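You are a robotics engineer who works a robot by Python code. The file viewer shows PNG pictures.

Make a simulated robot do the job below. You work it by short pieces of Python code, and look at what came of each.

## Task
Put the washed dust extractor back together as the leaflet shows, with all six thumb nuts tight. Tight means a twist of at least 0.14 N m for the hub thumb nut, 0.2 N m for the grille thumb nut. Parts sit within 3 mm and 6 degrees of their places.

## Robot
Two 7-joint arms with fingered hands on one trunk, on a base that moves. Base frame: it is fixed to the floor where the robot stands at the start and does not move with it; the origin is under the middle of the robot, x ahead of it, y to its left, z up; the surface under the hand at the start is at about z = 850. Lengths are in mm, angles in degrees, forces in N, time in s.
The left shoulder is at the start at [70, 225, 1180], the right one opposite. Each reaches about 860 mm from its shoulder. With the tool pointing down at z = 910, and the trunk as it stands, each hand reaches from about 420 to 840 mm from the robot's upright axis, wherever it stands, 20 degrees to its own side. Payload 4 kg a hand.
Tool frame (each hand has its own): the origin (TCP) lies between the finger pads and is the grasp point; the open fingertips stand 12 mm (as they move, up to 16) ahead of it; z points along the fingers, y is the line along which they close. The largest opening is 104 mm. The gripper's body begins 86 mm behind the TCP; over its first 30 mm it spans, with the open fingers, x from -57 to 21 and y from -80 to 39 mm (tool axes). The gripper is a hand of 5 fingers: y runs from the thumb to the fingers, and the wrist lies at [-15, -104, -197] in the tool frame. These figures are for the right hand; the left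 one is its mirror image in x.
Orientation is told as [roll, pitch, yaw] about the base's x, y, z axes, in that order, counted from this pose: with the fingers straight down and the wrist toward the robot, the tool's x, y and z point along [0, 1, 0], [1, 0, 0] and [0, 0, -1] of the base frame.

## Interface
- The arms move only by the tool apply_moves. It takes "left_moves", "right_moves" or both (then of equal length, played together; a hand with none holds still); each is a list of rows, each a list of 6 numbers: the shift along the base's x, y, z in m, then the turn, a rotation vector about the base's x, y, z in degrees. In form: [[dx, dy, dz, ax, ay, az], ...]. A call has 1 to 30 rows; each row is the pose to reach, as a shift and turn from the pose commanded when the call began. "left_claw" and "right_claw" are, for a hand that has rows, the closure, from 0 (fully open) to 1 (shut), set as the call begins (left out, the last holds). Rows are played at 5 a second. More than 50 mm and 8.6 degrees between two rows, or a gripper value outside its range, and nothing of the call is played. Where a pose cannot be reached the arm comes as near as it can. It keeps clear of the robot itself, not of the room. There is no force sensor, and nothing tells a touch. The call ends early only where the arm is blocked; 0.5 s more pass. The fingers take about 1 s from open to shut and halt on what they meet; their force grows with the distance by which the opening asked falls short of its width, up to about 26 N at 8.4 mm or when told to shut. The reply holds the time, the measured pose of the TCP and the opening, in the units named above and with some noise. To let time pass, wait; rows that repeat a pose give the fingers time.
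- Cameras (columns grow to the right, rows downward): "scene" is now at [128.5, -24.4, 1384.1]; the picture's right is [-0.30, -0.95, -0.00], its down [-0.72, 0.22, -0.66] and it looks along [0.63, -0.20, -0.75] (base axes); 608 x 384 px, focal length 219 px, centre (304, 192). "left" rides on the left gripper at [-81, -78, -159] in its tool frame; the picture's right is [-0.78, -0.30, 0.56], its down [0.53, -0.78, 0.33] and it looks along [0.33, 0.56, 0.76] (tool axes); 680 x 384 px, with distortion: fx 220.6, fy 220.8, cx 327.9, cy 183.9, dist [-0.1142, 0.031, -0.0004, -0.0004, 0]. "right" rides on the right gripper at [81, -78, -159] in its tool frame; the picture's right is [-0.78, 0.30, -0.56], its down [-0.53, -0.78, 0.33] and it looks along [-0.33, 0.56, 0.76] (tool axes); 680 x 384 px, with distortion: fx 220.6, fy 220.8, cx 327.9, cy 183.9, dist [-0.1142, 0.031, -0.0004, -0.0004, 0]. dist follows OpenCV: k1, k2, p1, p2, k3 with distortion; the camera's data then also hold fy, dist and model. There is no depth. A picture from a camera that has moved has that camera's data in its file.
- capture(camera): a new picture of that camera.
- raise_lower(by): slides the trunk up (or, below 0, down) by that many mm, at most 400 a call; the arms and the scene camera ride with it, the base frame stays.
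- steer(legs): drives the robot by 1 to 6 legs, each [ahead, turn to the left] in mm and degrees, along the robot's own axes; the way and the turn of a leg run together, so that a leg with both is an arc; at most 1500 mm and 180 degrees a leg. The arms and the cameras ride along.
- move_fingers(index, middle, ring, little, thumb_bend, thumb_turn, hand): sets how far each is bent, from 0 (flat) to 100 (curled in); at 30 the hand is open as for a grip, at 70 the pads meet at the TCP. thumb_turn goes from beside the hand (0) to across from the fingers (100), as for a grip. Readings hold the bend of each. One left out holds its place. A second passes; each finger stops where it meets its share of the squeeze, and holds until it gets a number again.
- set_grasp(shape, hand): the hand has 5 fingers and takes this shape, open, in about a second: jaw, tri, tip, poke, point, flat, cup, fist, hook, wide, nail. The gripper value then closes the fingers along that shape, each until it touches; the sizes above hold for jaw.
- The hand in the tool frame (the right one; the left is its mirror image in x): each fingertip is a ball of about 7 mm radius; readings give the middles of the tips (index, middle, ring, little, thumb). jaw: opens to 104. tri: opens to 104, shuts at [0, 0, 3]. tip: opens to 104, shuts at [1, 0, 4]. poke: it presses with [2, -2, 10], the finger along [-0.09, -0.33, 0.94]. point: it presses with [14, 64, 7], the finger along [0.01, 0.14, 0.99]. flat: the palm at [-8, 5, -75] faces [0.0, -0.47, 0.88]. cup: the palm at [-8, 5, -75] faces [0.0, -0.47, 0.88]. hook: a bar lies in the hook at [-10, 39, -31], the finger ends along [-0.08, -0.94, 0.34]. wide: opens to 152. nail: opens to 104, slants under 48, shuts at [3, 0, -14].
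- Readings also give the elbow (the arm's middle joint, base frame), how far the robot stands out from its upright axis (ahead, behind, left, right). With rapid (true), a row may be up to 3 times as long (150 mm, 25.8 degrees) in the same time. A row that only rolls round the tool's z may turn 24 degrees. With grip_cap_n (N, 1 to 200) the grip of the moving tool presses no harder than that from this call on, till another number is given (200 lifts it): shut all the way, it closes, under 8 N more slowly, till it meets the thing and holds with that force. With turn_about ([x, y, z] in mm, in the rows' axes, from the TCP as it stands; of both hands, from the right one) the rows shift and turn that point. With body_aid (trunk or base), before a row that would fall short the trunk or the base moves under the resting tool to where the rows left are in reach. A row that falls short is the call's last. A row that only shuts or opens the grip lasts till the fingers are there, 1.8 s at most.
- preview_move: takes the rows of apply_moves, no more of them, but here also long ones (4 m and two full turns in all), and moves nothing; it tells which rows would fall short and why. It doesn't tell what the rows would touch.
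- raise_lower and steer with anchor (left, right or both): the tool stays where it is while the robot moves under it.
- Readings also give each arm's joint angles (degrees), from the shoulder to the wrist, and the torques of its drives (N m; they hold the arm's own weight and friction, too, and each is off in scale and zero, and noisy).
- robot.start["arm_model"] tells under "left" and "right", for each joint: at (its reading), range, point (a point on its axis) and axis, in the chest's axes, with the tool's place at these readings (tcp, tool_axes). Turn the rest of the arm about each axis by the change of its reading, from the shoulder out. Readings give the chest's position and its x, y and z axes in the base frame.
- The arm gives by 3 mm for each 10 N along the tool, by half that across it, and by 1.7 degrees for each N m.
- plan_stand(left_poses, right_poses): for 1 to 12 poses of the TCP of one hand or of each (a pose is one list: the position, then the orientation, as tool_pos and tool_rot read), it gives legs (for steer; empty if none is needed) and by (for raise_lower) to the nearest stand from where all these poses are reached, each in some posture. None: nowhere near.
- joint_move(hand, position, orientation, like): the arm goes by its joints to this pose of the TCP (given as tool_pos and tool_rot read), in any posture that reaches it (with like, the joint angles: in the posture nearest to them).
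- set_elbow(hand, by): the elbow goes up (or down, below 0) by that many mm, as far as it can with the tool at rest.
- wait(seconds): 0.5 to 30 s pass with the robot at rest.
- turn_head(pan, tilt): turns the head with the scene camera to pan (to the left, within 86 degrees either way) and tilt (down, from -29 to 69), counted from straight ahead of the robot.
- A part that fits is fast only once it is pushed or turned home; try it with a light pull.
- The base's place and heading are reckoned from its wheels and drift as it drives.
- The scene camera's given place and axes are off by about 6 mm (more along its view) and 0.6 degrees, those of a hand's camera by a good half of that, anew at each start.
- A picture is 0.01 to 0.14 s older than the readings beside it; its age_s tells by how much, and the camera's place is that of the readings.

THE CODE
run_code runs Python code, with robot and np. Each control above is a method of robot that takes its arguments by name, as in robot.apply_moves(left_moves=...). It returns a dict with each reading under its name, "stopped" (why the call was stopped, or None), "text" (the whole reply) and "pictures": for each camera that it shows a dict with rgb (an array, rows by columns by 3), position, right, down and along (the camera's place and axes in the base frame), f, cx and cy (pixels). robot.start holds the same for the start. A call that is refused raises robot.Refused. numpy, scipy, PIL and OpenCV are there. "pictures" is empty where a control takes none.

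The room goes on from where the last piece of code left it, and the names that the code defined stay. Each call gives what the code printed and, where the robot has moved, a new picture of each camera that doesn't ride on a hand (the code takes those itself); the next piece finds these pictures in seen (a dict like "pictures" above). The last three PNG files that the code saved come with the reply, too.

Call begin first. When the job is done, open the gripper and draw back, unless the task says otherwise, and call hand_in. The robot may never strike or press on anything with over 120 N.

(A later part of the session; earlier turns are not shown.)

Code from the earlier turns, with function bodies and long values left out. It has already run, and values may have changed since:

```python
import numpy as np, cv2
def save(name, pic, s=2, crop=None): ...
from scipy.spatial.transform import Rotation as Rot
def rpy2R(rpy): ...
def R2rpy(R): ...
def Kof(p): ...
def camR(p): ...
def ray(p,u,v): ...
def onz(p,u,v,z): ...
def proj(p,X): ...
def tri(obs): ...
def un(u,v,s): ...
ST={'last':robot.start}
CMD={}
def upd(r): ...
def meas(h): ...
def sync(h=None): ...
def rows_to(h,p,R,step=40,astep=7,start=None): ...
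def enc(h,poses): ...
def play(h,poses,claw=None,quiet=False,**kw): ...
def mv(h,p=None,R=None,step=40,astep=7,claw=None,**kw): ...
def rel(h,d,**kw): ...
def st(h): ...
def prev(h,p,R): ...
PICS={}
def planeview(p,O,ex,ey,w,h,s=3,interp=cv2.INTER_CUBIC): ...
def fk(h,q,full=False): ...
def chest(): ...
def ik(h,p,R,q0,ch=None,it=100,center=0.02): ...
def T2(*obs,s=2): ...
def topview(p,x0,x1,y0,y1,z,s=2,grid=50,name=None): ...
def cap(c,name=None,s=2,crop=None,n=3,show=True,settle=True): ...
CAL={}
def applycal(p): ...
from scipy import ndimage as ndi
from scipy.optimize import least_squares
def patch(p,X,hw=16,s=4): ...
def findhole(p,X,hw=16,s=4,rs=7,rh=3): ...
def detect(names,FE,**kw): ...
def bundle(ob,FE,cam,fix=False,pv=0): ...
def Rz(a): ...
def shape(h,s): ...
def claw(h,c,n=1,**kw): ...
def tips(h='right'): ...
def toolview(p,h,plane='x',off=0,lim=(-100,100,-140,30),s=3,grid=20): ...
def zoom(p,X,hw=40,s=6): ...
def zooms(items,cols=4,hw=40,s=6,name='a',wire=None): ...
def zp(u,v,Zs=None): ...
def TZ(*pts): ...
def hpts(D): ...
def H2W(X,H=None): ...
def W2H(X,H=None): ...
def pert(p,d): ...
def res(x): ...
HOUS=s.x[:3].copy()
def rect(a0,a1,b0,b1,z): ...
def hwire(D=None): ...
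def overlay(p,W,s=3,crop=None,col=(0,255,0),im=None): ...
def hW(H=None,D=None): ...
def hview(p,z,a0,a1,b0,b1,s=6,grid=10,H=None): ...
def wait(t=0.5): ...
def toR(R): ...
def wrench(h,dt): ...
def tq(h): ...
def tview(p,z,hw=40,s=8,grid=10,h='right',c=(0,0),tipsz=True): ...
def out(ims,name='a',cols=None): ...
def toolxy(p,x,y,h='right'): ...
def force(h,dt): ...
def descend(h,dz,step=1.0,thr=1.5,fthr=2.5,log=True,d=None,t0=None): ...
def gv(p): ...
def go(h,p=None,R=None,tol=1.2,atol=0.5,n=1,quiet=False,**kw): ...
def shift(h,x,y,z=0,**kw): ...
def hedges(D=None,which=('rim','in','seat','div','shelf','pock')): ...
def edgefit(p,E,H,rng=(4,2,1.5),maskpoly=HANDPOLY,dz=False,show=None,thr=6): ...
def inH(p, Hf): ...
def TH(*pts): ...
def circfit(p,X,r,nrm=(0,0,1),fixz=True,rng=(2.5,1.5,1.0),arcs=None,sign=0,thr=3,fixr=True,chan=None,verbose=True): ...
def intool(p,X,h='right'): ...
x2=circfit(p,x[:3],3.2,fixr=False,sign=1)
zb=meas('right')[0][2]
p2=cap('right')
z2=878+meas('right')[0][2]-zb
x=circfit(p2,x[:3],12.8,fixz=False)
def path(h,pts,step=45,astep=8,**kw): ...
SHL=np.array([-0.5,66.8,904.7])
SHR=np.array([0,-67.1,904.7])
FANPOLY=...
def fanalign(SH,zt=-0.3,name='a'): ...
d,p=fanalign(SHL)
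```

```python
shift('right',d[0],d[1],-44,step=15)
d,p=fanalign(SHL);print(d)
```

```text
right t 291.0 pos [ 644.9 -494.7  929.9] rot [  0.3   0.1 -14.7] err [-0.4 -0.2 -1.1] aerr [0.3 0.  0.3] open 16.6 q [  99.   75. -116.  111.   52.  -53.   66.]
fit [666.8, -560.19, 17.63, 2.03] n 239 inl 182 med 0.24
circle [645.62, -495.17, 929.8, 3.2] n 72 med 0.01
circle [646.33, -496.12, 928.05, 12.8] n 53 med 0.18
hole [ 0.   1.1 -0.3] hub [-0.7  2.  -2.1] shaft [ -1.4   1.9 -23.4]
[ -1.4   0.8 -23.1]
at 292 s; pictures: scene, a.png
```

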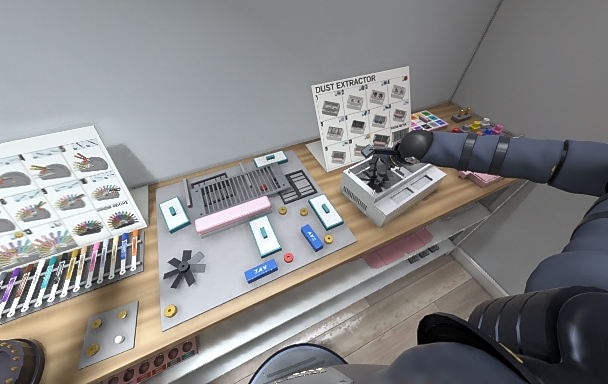

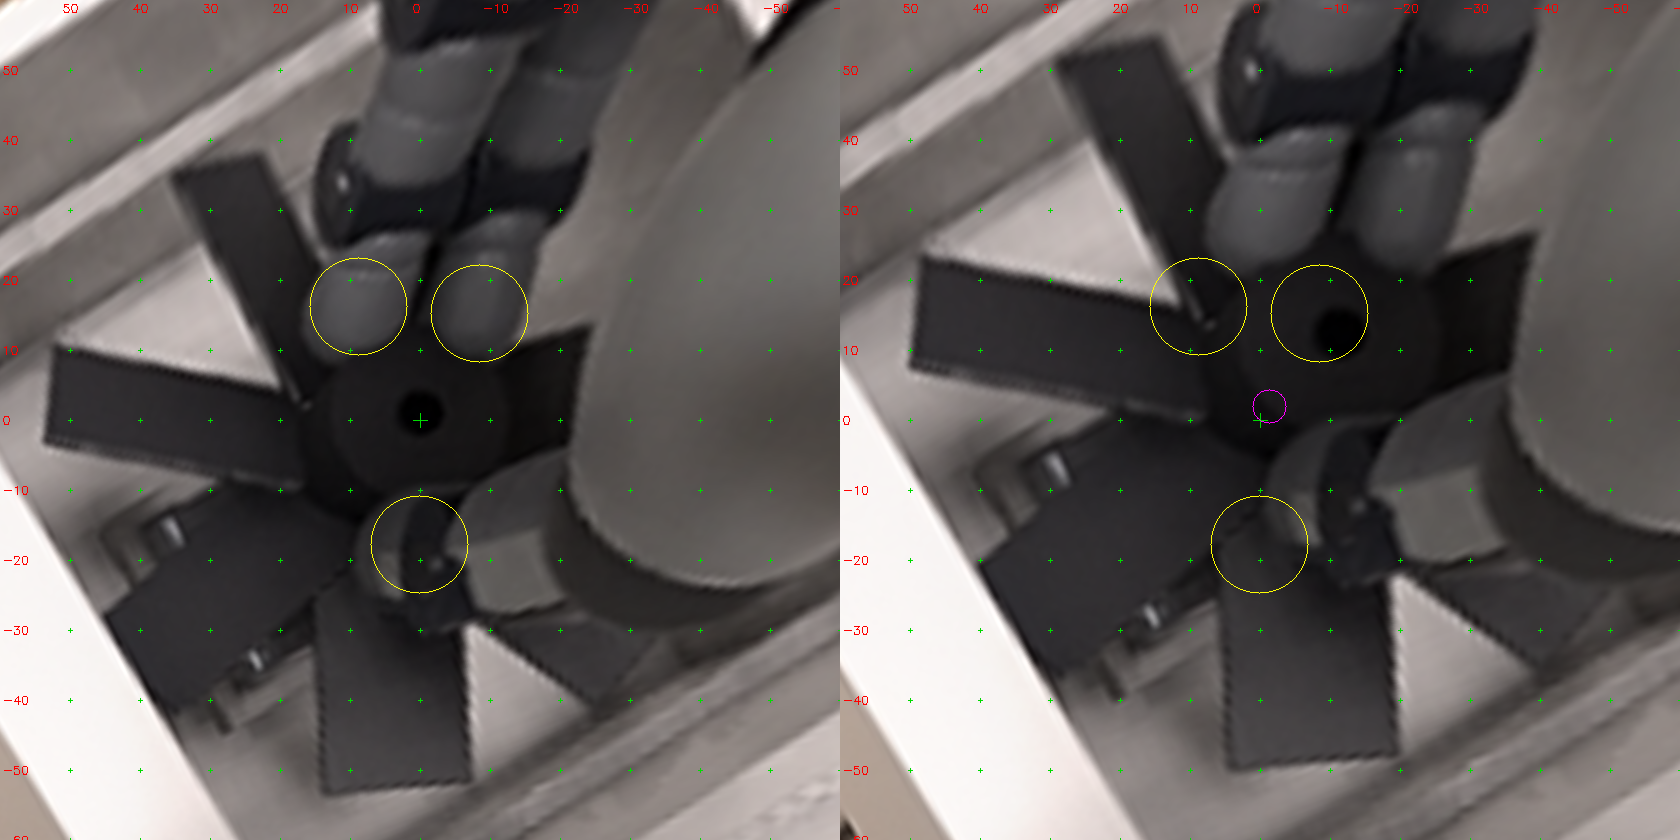

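```python
shift('right',d[0],d[1],-2.5)
d,p=fanalign(SHL,name='b');print(d)
if np.hypot(*d[:2])>0.5: shift('right',d[0],d[1],0)
hit=descend('right',8,2,thr=2.0,fthr=2.5)
d,p=fanalign(SHL);print(d)
```

```text
right t 292.1 pos [ 645.  -496.7  927.6] rot [  0.3   0.1 -14.7] err [-0.8 -0.7 -0.9] aerr [0.3 0.  0.3] open 16.6 q [  99.   75. -116.  110.   51.  -53.   66.]
fit [665.58, -561.36, 17.59, 1.34] n 244 inl 183 med 0.25
circle [645.22, -497.47, 927.1, 3.2] n 72 med 0.01
circle [646.11, -498.75, 924.79, 12.8] n 51 med 0.25
hole [-0.7  0.3 -0.3] hub [-1.7  1.5 -2.6] shaft [ -1.1   0.1 -21.4]
[ -0.4  -0.2 -21.1]
p [ 645.1 -495.7  926.5] e [0.  1.  1.1] F [-0.5  0.1  0.4] op 16.6
p [ 644.3 -496.1  924.9] e [-0.8  0.6  1.5] F [-0.2  0.1  0.1] op 16.6
p [ 645.8 -497.   923. ] e [ 0.7 -0.3  1.6] F [ 0.1  0.  -0.2] op 16.6
p [ 644.3 -495.2  921.7] e [-0.8  1.5  2.3] F [ 0.5  0.1 -0.5] op 16.6
contact at [ 644.3 -495.2  921.7] F [ 0.5  0.1 -0.5] e [-0.8  1.5  2.3]
fit [664.81, -560.72, 17.53, 2.09] n 245 inl 186 med 0.23
circle [644.93, -496.43, 921.3, 3.2] n 72 med 0.1
circle [645.65, -497.42, 919.61, 12.8] n 58 med 0.17
hole [-1.   0.9 -0.3] hub [-1.8  1.9 -2. ] shaft [ -1.9   0.4 -14.8]
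[ -0.9  -0.5 -14.5]
at 295 s; pictures: scene, b.png, a.png
```

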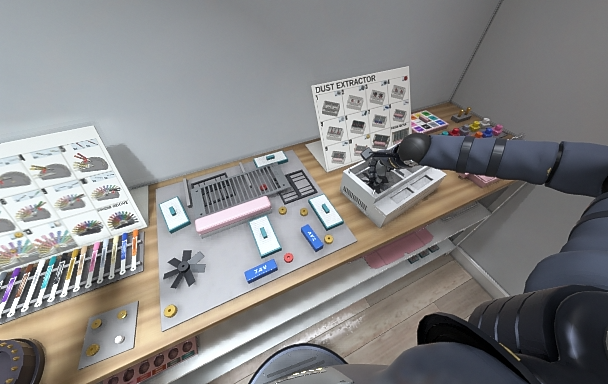

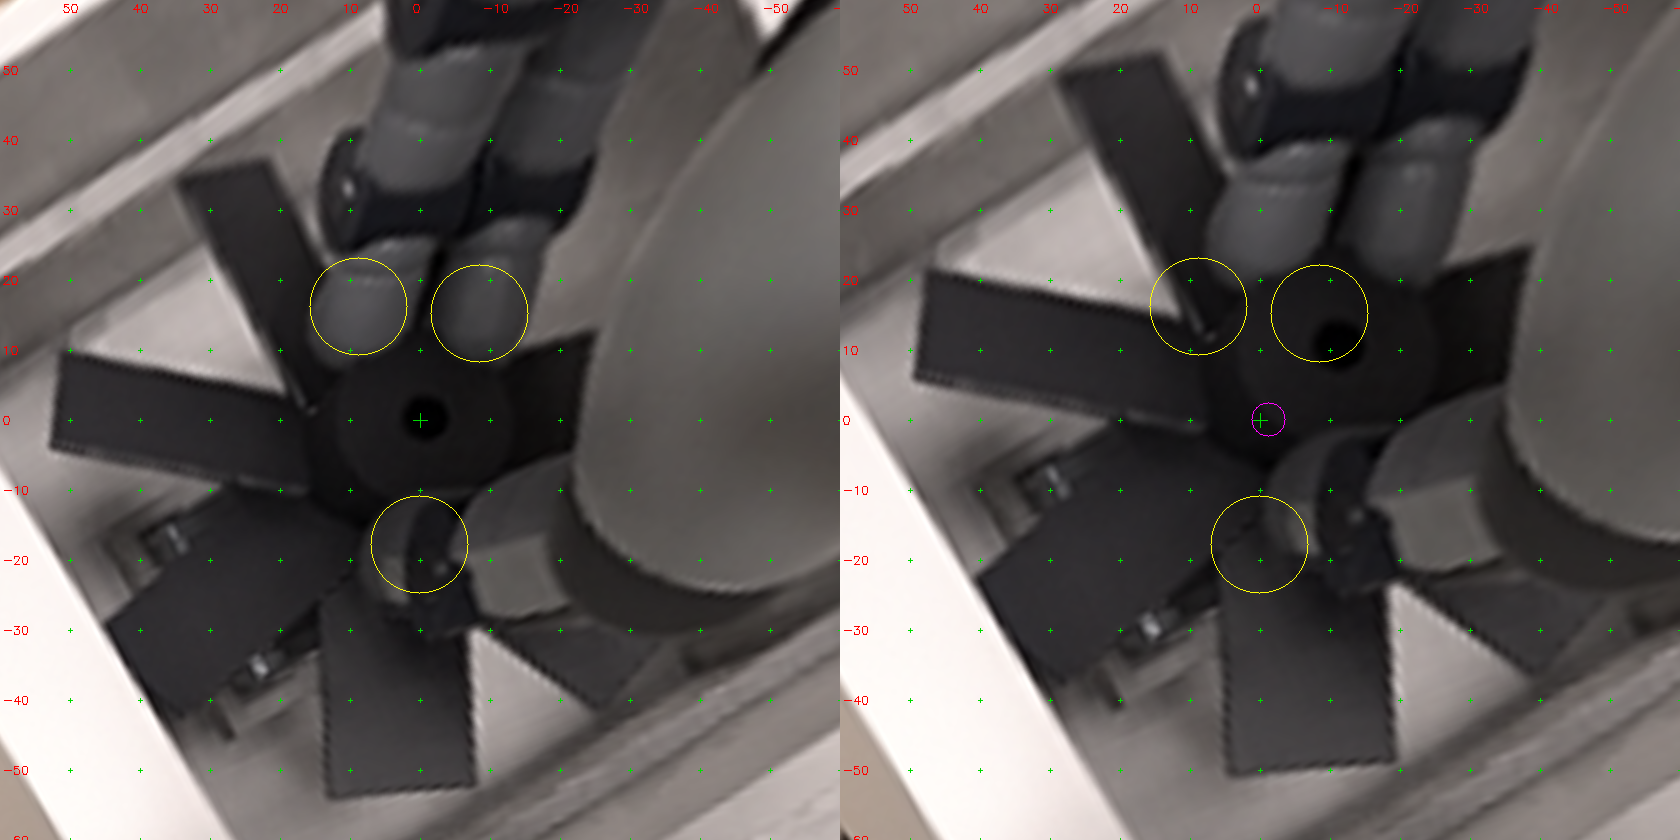

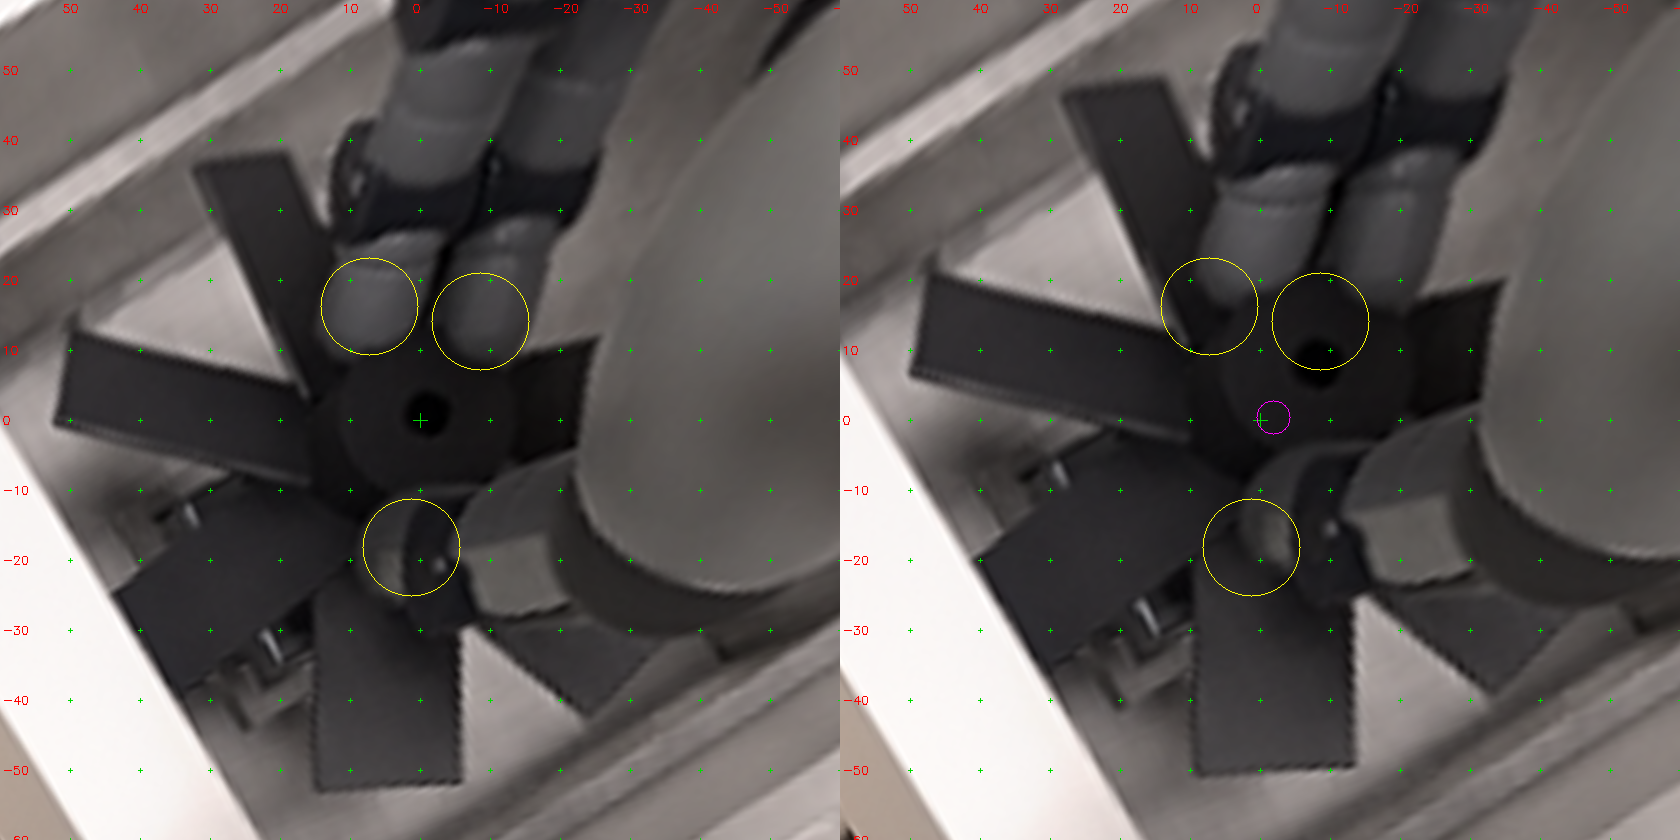

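```python
shift('right',-0.5,-0.3,0,quiet=True)
hit=descend('right',21,3,thr=3.0,fthr=2.5)
d,p=fanalign(SHL);print(d);save('b.png',p,2)
```

```text
p [ 645.2 -495.8  917.1] e [-0.4  0.  -1.1] F [-1.1 -0.3  0.8] op 18.1
p [ 645.5 -495.7  913.6] e [-0.1  0.1 -1.6] F [-1.1 -0.2  0.7] op 18.1
p [ 645.  -497.1  910.7] e [-0.6 -1.3 -1.5] F [-0.5  0.1  0.5] op 18.1
p [ 644.8 -495.2  908.8] e [-0.8  0.6 -0.4] F [ 0.9  0.2 -0.6] op 15.9
p [ 645.  -496.2  907.3] e [-0.6 -0.4  1.1] F [ 0.9 -0.1 -0.7] op 15.5
p [ 643.4 -495.7  902.8] e [-2.2  0.1 -0.4] F [ 0.5 -0.  -0.1] op 15.5
p [ 644.8 -496.7  899.1] e [-0.8 -0.9 -1.1] F [ 2.1  0.5 -1.5] op 15.5
fit [665.88, -560.52, 17.56, 0.86] n 297 inl 251 med 0.24
circle [643.76, -494.41, 898.9, 3.2] n 22 med 0.11
circle [641.57, -491.27, 903.63, 12.8] n 32 med 0.29
hole [ 2.1 -1.5 -0.3] hub [ 4.6 -4.4  4.4] shaft [-0.   0.6  6.4]
[-2.1  2.1  6.7]
at 300 s; pictures: scene, a.png, b.png
```

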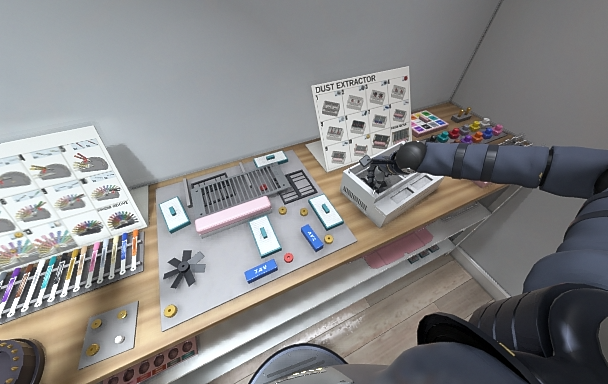

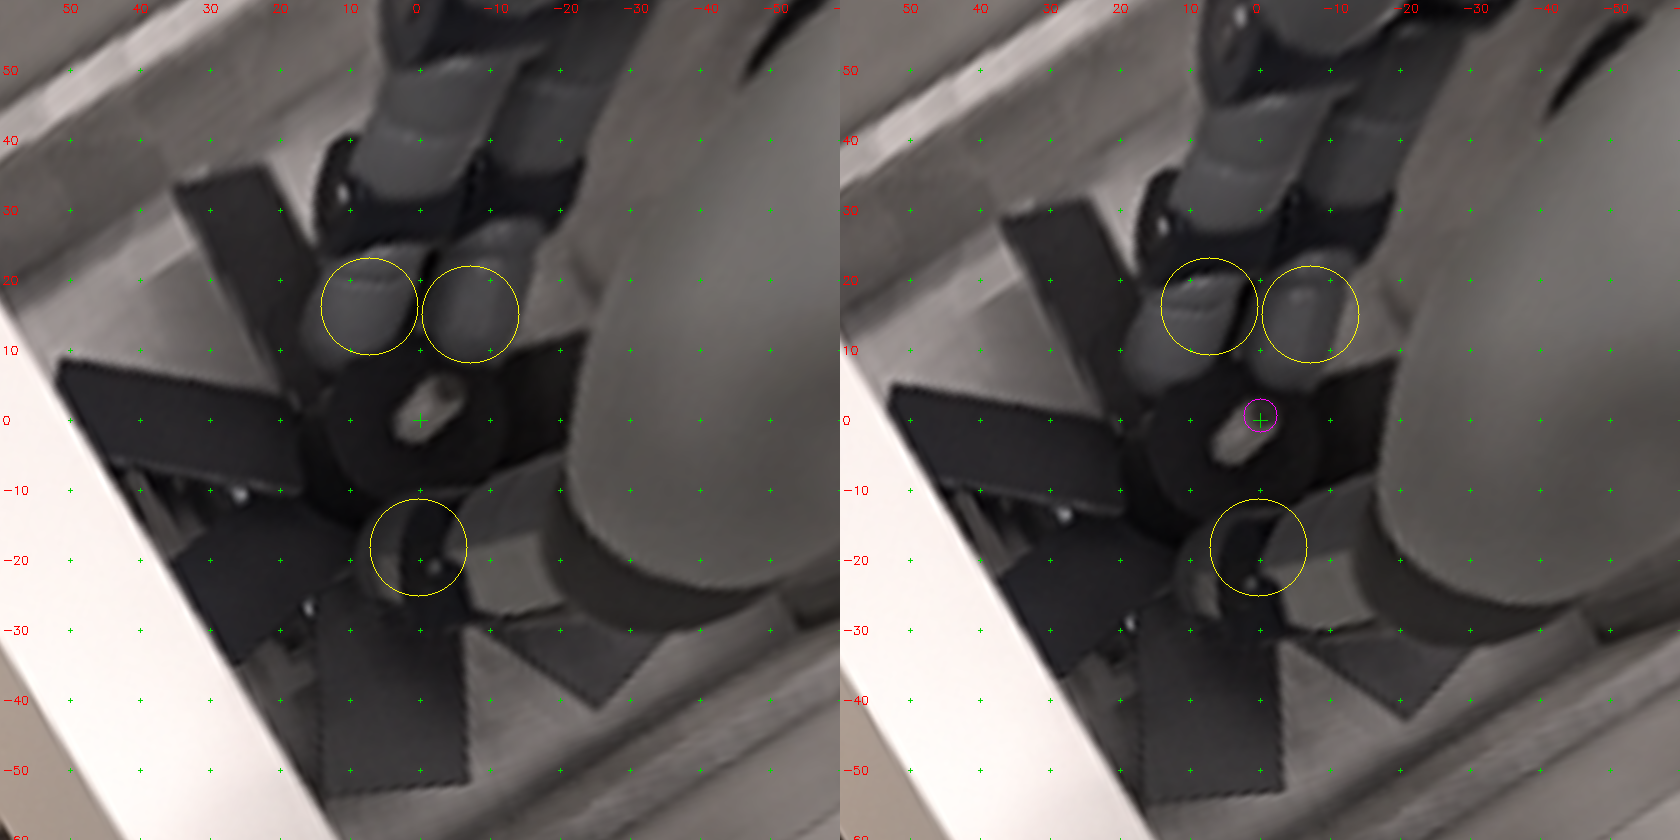

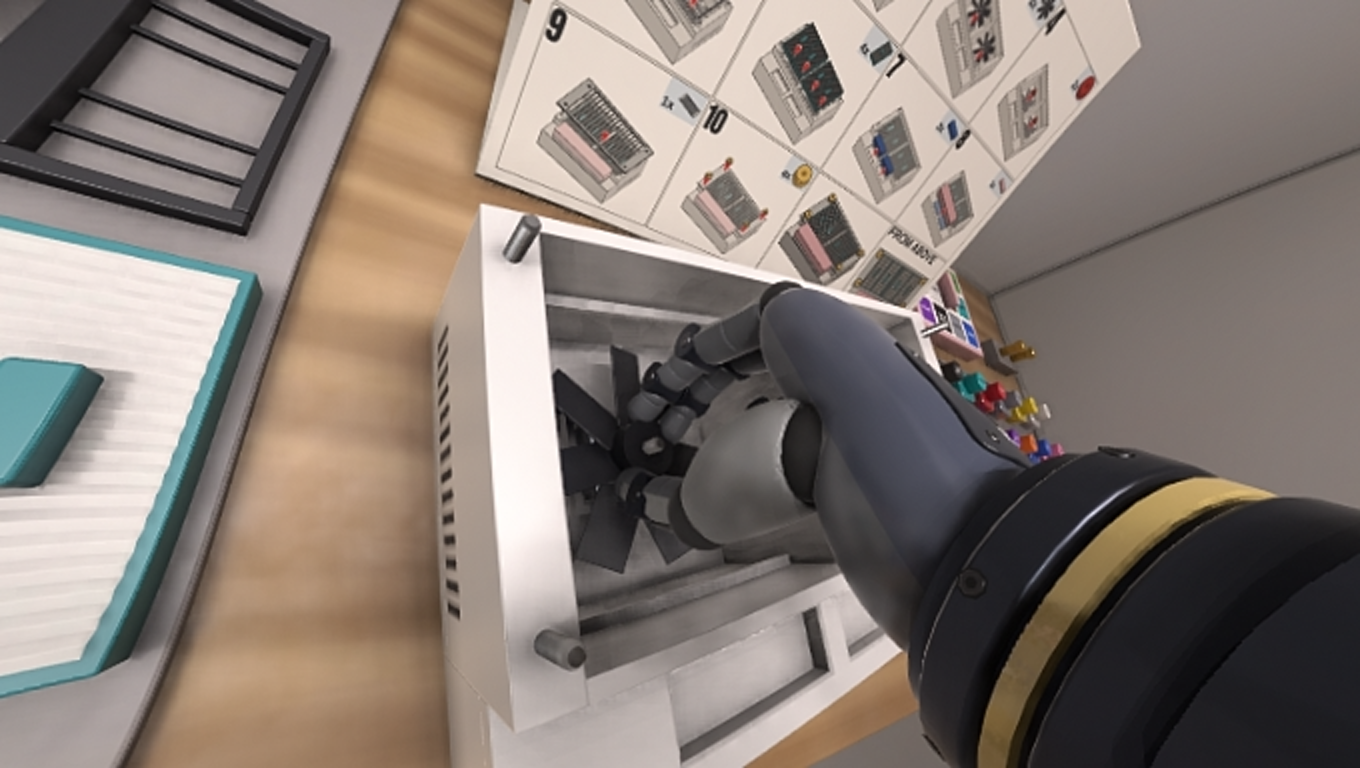

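```python
hit=descend('right',3,1,thr=2.0,fthr=2.0)
claw('right',0.66,3);tips()
rel('right',[0,0,60],step=15);p=cap('right');a1=tview(p,896,60,7)
FA=np.array([545.2,98])
path('right',[([*CMD['right'][0][:2],1015],CMD['right'][1]),([*FA,1000],[0,0,22]),([*FA,930],[0,0,22])],claw=0.63)
go('right',[*FA,900],[0,0,22],step=15);tips()
p=cap('right');x=circfit(p,[*toolxy(p,0,0),878.3],3.2,sign=1,rng=(4,2,1));print(intool(p,x))
out([a1,tview(p,878,60,7)])
```

```text
p [ 645.7 -496.   897.4] e [ 1.   0.8 -0.8] F [-2.5 -0.3  2.6] op 15.5
contact at [ 645.7 -496.   897.4] F [-2.5 -0.3  2.6] e [ 1.   0.8 -0.8]
tri open 33.3 bend [56.0, 56.0, 95.0, 96.0, 58.0, 100.0] tips [[9.2, 25.1, 3.4], [-8.0, 25.1, 4.3], [-25.0, -6.2, -55.9], [-37.1, -8.0, -61.5], [-0.1, -26.0, 3.2]]
right t 303.6 pos [ 644.6 -497.2  957.6] rot [  0.3   0.1 -14.7] err [-0.8 -0.8 -0.9] aerr [0.3 0.  0.3] open 33.3 q [ 100.   76. -112.  112.   55.  -57.   62.]
right t 308.1 pos [545.   99.5 929.5] rot [ 0.3  0.1 22.1] err [-0.2  1.5 -0.5] aerr [0.2 0.2 0.1] open 34.8 q [ 78.  -8. -94.  94.  41. -82.  83.]
right t 309.5 pos [544.3  99.  899.1] rot [ 0.3  0.  22.1] err [-0.9  1.  -0.9] aerr [0.3 0.1 0.1] open 34.8 q [ 72.  -8. -93.  93.  35. -83.  81.]
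tri open 34.8 bend [55.0, 55.0, 95.0, 96.0, 57.0, 100.0] tips [[9.2, 26.3, 3.5], [-8.6, 25.7, 4.5], [-25.4, -6.3, -55.1], [-37.1, -8.0, -61.5], [-1.2, -27.2, 2.5]]
circle [546.62, 99.65, 878.3, 3.2] n 72 med 0.12
[ -0.4   2.4 -20.9]
at 310 s; pictures: scene, a.png
```

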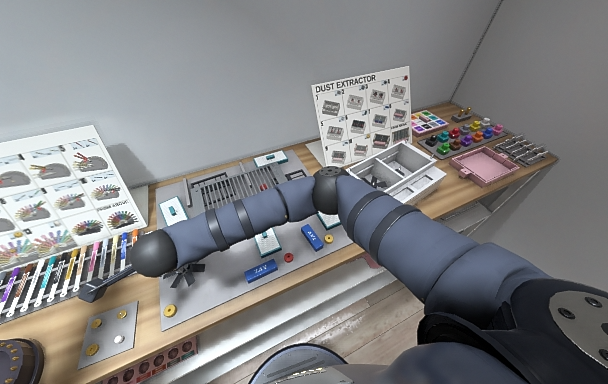

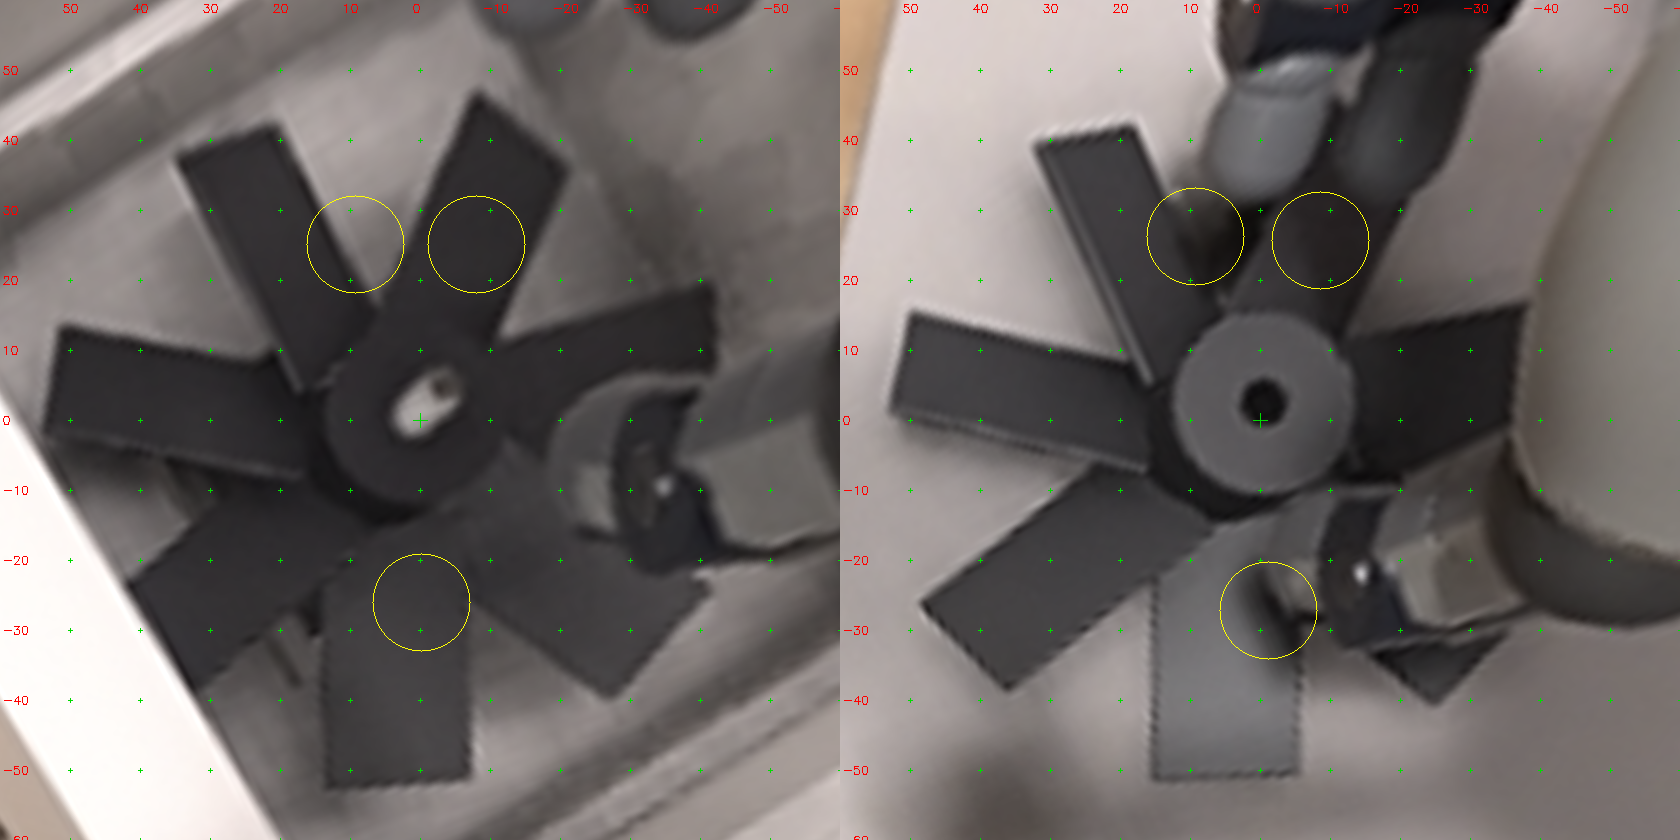

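```python
t=intool(p,x);shift('right',t[0],t[1]-0.7,-14,step=8,quiet=True)
p=cap('right');x=circfit(p,[*toolxy(p,0,0),878.3],3.2,sign=1,rng=(4,2,1));t=intool(p,x);print(t)
shift('right',t[0],t[1]-0.7,-2,quiet=True)
dz=meas('right')[0][2]-878.0;descend('right',dz,dz/3,thr=2,fthr=2);st('right')
claw('right',1.0,3,grip_cap_n=4);tips()
p=cap('right');zb=meas('right')[0][2]
x=circfit(p,[*toolxy(p,0,0),878.3],3.2,sign=1,rng=(3,2,1));print(intool(p,x));ZT=intool(p,x)[2]
rel('right',[0,0,32],step=8);tips()
p2=cap('right');z2=meas('right')[0][2]+ZT
x=circfit(p2,[*toolxy(p2,0,0),z2],12.8,rng=(3,2,1));print(intool(p2,x));x=circfit(p2,x[:3],12.8,fixz=False);print(intool(p2,x))
out([tview(p,878,60,7),tview(p2,z2,60,7)])
```

```text
circle [546.53, 98.63, 878.3, 3.2] n 72 med 0.01
[-0.6 -0.8 -6.9]
p [545.3  99.  882.8] e [0.7 1.5 1.7] F [-0.3 -0.6  0.6] op 34.8
p [545.8  99.  881.3] e [1.2 1.5 1.8] F [-0.1 -0.4  0.4] op 34.8
p [546.1  99.  879.9] e [1.5 1.5 1.9] F [-0.2 -0.3  0.3] op 34.8
right t 313.1 pos [546.1  99.  879.9] rot [ 0.3  0.  22.1] err [0.3 1.8 0.5] aerr [0.3 0.1 0.1] open 34.8 q [ 68.  -7. -93.  91.  32. -82.  80.]
tri open 15.4 bend [63.0, 64.0, 98.0, 99.0, 63.0, 100.0] tips [[8.8, 14.9, 5.1], [-9.3, 15.0, 4.1], [-25.7, -6.3, -58.7], [-36.0, -8.2, -65.7], [-0.2, -17.7, 3.2]]
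circle [545.22, 98.68, 878.3, 3.2] n 72 med 0.01
[ 0.  -0.9 -1.6]
right t 316.2 pos [546.1  97.9 910.9] rot [ 0.3  0.1 22.1] err [ 0.3  0.7 -0.5] aerr [0.2 0.2 0.1] open 15.4 q [ 70.  -7. -90.  94.  34. -85.  78.]
tri open 15.4 bend [63.0, 64.0, 100.0, 100.0, 63.0, 100.0] tips [[8.8, 14.9, 5.1], [-9.3, 15.0, 4.1], [-25.2, -6.3, -61.8], [-37.1, -6.8, -67.0], [-0.2, -17.7, 3.2]]
circle [547.25, 97.13, 909.0, 12.8] n 57 med 0.27
[-1.2  0.9 -1.6]
circle [545.35, 97.86, 912.0, 12.8] n 61 med 0.13
[ 0.2 -0.6  1.4]
at 317 s; pictures: scene, a.png
```

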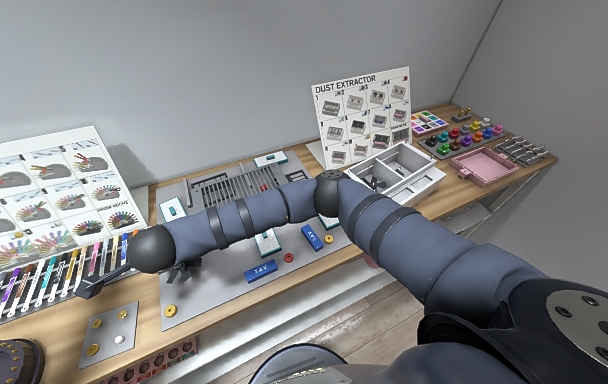

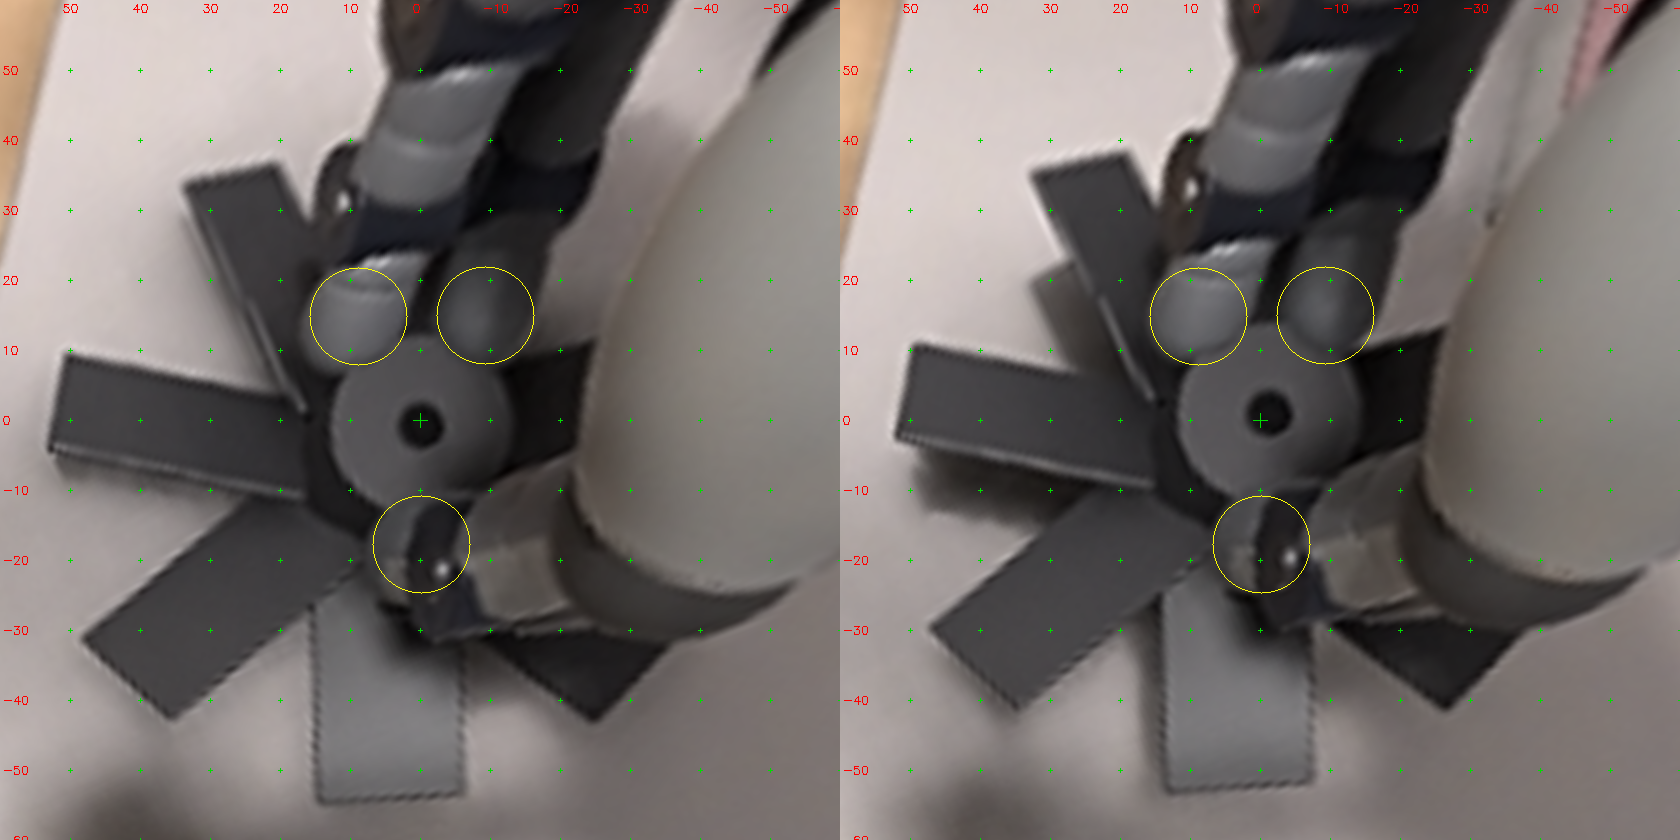

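```python
for q in [p,p2]+[PICS[n] for n in ['f0','f1','k0','k1','c0','c1']]:
    P=np.array(q['read']['right_tool_pos']);R=rpy2R(q['read']['right_tool_rot'])
    print(R.T@(q['pos0']-P),(R.T@q['R0'])[:,2]*1000,q['age_s'])
a=p['rgb'][200:330,380:520].astype(np.float32).mean(2);b=p2['rgb'][200:330,380:520].astype(np.float32).mean(2)
print(cv2.phaseCorrelate(a,b))
for n in ['f0','f1','k0','k1','c0','c1']:
    W=np.eye(2,3,dtype=np.float32);print(n,np.round(cv2.findTransformECC(p['rgb'][230:380,440:640].astype(np.float32).mean(2),PICS[n]['rgb'][230:380,440:640].astype(np.float32).mean(2),W,cv2.MOTION_TRANSLATION,(3,100,1e-6),None,3)[1][:,2],2).tolist())
```

```text
[  82.1  -78.8 -157.5] [-335.9  554.2  761.6] 0.075
[  80.8  -77.8 -158.2] [-333.8  556.6  760.8] 0.076
[  80.1  -77.8 -156.9] [-332.1  556.   761.9] 0.098
[  81.4  -78.2 -158.5] [-333.8  556.8  760.7] 0.066
[  81.1  -76.2 -156.7] [-334.7  555.6  761.1] 0.076
[  82.2  -78.5 -158.5] [-333.9  556.6  760.7] 0.094
[  80.7  -78.1 -158.2] [-333.8  557.2  760.3] 0.09
[  82.1  -78.6 -159.1] [-334.6  554.1  762.2] 0.092
((0.10080543096434269, 0.45586837863849894), 0.7125149028291428)
f0 [0.1599999964237213, -0.05999999865889549]
f1 [-0.09000000357627869, 0.5299999713897705]
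k0 [-0.029999999329447746, -0.15000000596046448]
k1 [0.07999999821186066, 0.009999999776482582]
c0 [0.2199999988079071, -0.17000000178813934]
c1 [-0.25, 0.10999999940395355]
at 317 s; pictures: none, as the robot has not moved
```

```python
MOUNT={}
for c in['right','left']:
    qs=[q for q in PICS.values() if q.get('cam')==c]
    ts=[];Rs=[]
    for q in qs:
        P=np.array(q['read'][c+'_tool_pos']);R=rpy2R(q['read'][c+'_tool_rot']);ts.append(R.T@(q['pos0']-P));Rs.append(R.T@q['R0'])
    MOUNT[c]=(np.mean(ts,0),Rot.from_matrix(np.array(Rs)).mean().as_matrix());print(c,len(qs),MOUNT[c][0],np.std(ts,0),MOUNT[c][1].T*1000)
def cap(c,name=None,s=2,crop=None,n=3,show=True,settle=True):
    if settle: upd(robot.wait(seconds=0.5))
    ps=[robot.capture(camera=c)['pictures'][c] for i in range(n)]
    p=dict(ps[0]); p['rgb']=np.clip(np.mean([q['rgb'].astype(float) for q in ps],0)+.5,0,255).astype(np.uint8)
    p['cam']=c; p['pos0']=np.array(p['position']); p['R0']=camR(p); p['read']={k:v for k,v in ST['last'].items() if k not in('pictures','text')}
    if c in MOUNT:
        t,Rm=MOUNT[c];P=np.array(p['read'][c+'_tool_pos']);R=rpy2R(p['read'][c+'_tool_rot'])
        R2=p['R0']@Rm.T;Ra=Rot.from_matrix(np.array([R,R2])).mean().as_matrix()
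        P2=p['pos0']-R2@t;Pa=(P+P2)/2
        p['read'][c+'_tool_pos']=Pa;p['read'][c+'_tool_rot']=R2rpy(Ra);p['pos0']=Pa+Ra@t;p['R0']=Ra@Rm
        p['position']=p['pos0'];p['right'],p['down'],p['along']=p['R0'].T
    if c in CAL: applycal(p)
    if name:
        PICS[name]=p
        if show: save(name+'.png',p,s,crop)
    return p
def tp(p,h='right'): return np.array(p['read'][h+'_tool_pos'])
def fanalign(SH,zt=-0.3,name='a'):
    p=cap('right');P=tp(p)
    Hf=edgefit(p,hedges(),HOUS,dz=True,maskpoly=FANPOLY)
    x=circfit(p,[*toolxy(p,0,0.5),P[2]+zt],3.2,rng=(3,2,1),sign=1,verbose=False)
    S=H2W(SH,Hf)+[0,0,Hf[3]]
    print('hole',intool(p,x),'shaft',intool(p,S))
    im=tview(p,P[2]+zt,60,7);im2=tview(p,S[2],60,7);t=intool(p,S);cv2.circle(im2,(int((60-t[0])*7),int((60-t[1])*7)),17,(255,0,255),1)
    out([im,im2],name);return intool(p,S)-intool(p,x),p
path('right',[([*FA,1015],[0,0,22]),([*H2W(SHR)[:2],1015],[0,0,-15]),([*H2W(SHR)[:2],965],[0,0,-15])]);tips()
d,p=fanalign(SHR,-0.8,'b');print(d)
shift('right',d[0],d[1],-35,step=15)
d,p=fanalign(SHR,-0.8);print(d)
```

```text
right 23 [  81.4  -78.5 -157.9] [1.1 1.  0.7] [[-776.1  296.2 -556.7]
 [-534.9 -776.7  332.5]
 [-333.9  555.9  761.2]]
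left 14 [ -82.2  -78.4 -157.4] [0.1 0.  0. ] [[-775.4 -296.5  557.6]
 [ 535.9 -776.   332.6]
 [ 334.1  556.7  760.6]]
right t 321.7 pos [ 683.9 -624.9  965.8] rot [  0.1   0.1 -15.1] err [-0.8 -1.4  0.8] aerr [ 0.1  0.1 -0.1] open 17.3 q [ 68.  77. -70.  88.  67. -54.  31.]
tri open 17.3 bend [63.0, 64.0, 100.0, 100.0, 62.0, 100.0] tips [[8.8, 14.9, 5.1], [-9.3, 15.0, 4.1], [-25.2, -6.3, -61.8], [-37.1, -6.8, -67.0], [-0.2, -17.7, 3.2]]
fit [664.22, -558.9, 17.72, 1.71] n 374 inl 291 med 0.26
hole [-0.2 -0.2 -0.8] shaft [  0.7  -0.1 -59.9]
[  0.9   0.1 -59.1]
right t 323.2 pos [ 685.3 -623.5  930.4] rot [  0.1   0.1 -15.1] err [ 0.3 -0.8  0.4] aerr [ 0.1  0.1 -0.1] open 17.3 q [ 64.  76. -72.  86.  65. -50.  33.]
fit [664.43, -559.14, 17.69, 1.68] n 322 inl 275 med 0.26
hole [-0.2 -0.2 -0.8] shaft [  0.2   0.  -24. ]
[  0.4   0.2 -23.2]
at 324 s; pictures: scene, b.png, a.png
```

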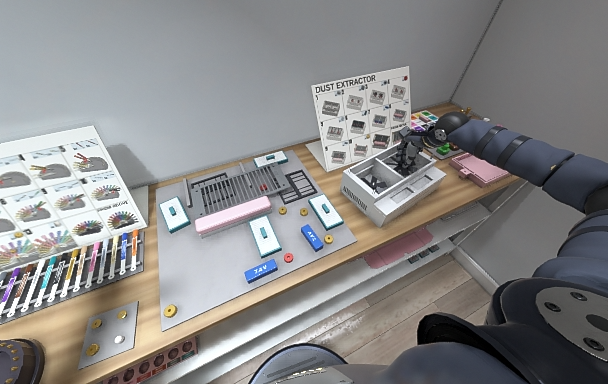

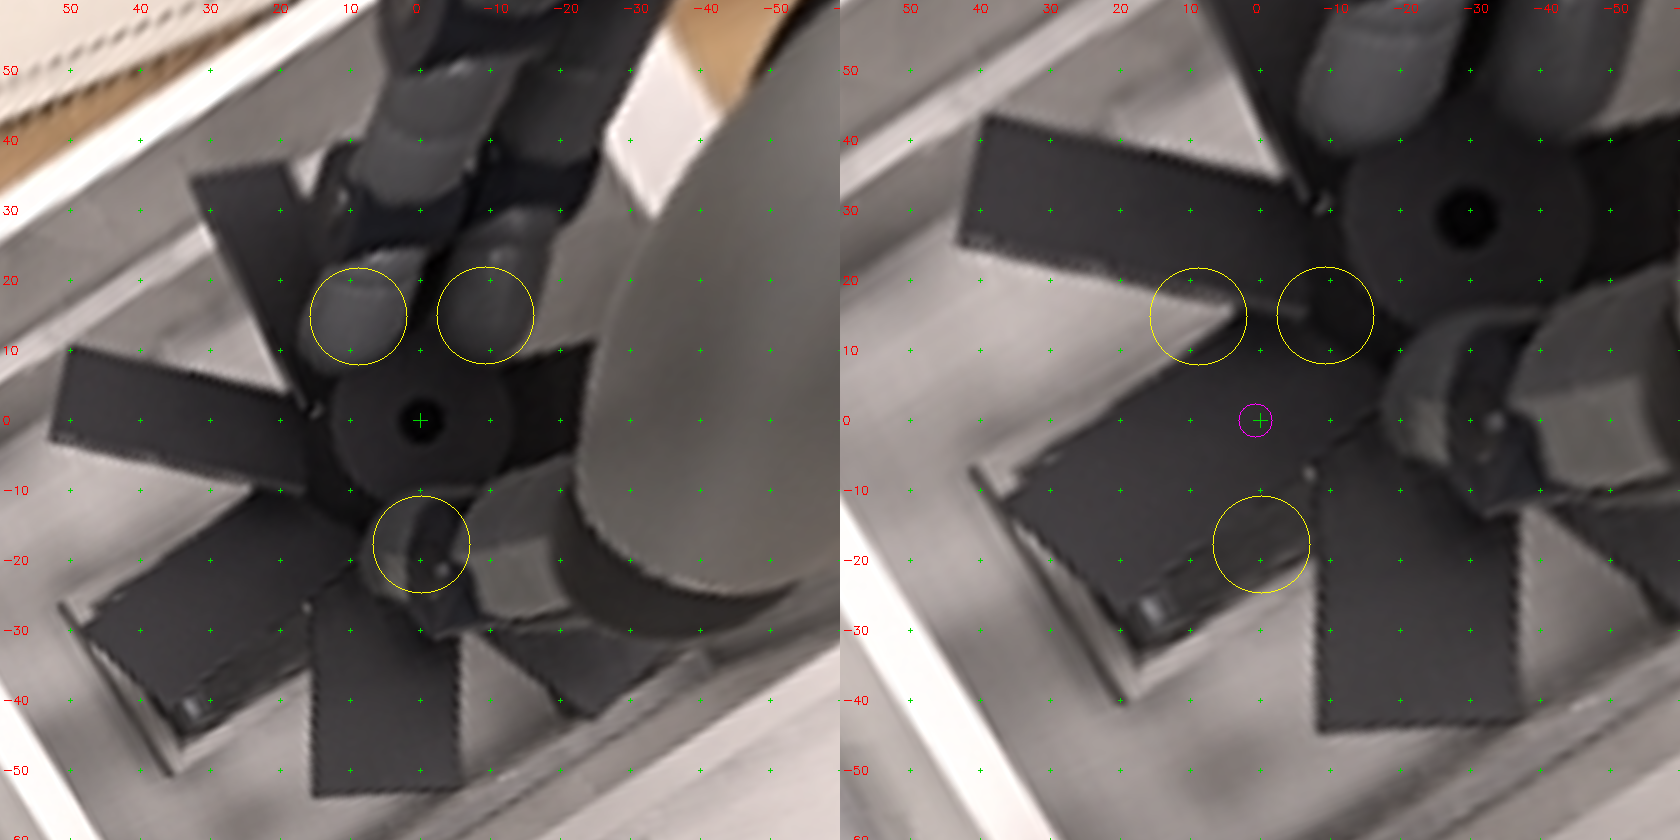

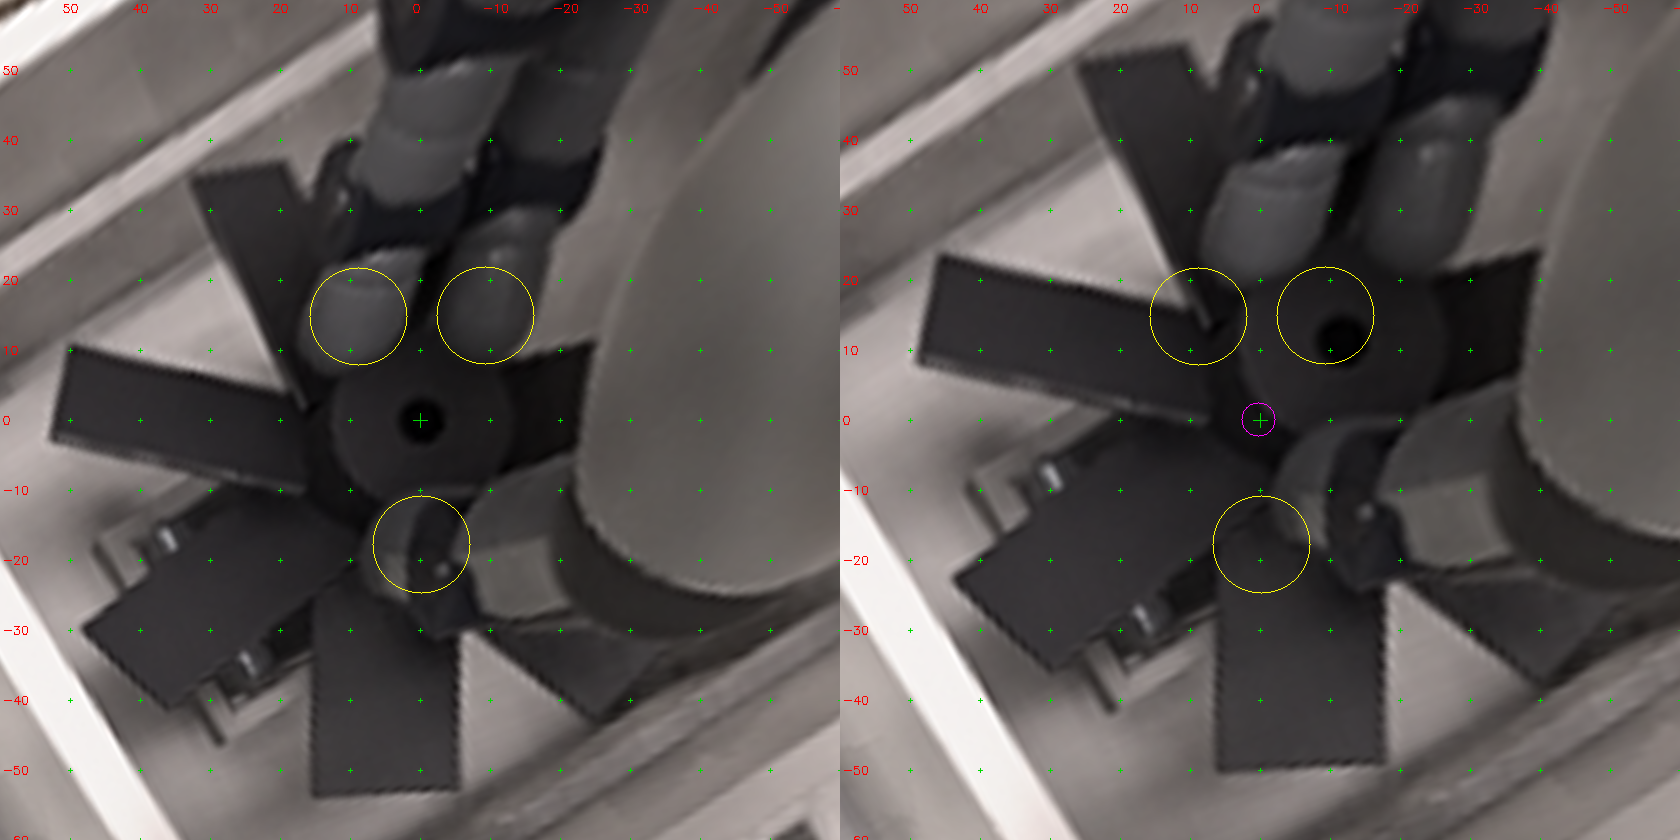

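```python
print(ST['last']['right_elbow'],ST['last']['chest position'])
shift('right',d[0],d[1],-2.5,quiet=True)
d,p=fanalign(SHR,-0.8,'b');print(d)
if np.hypot(*d[:2])>0.5: shift('right',d[0],d[1],0)
hit=descend('right',8,2,thr=3.0,fthr=2.5)
d,p=fanalign(SHR,-0.8);print(d)
```

```text
[274.2, -641.6, 1168.4] [115.0, -100.3, 1206.7]
fit [663.41, -558.8, 17.68, 2.54] n 321 inl 273 med 0.26
hole [-0.2 -0.2 -0.8] shaft [  0.3  -0.3 -21.6]
[  0.5  -0.1 -20.8]
right t 325.4 pos [ 685.1 -620.8  928.2] rot [  0.    0.1 -15.1] err [-0.2  1.   0.7] aerr [ 0.   0.1 -0.1] open 16.1 q [ 64.  76. -72.  86.  65. -50.  33.]
p [ 685.9 -622.5  926.4] e [ 0.8 -1.7  0.2] F [-0.7  0.4  0.6] op 16.0
p [ 686.1 -622.4  923.9] e [ 1.  -1.6 -0.3] F [-1.2  0.4  0.7] op 16.0
p [ 684.8 -621.7  921.3] e [-0.3 -0.9 -0.9] F [-0.3  0.5  0.2] op 16.0
p [ 683.9 -622.6  919.3] e [-1.2 -1.8 -0.9] F [0.2 0.1 0.1] op 16.0
fit [663.56, -558.9, 17.65, 2.61] n 298 inl 270 med 0.25
hole [ 0.4 -0.3 -0.8] shaft [ -0.6  -0.2 -12.8]
[ -1.    0.1 -12. ]
at 328 s; pictures: scene, b.png, a.png
```

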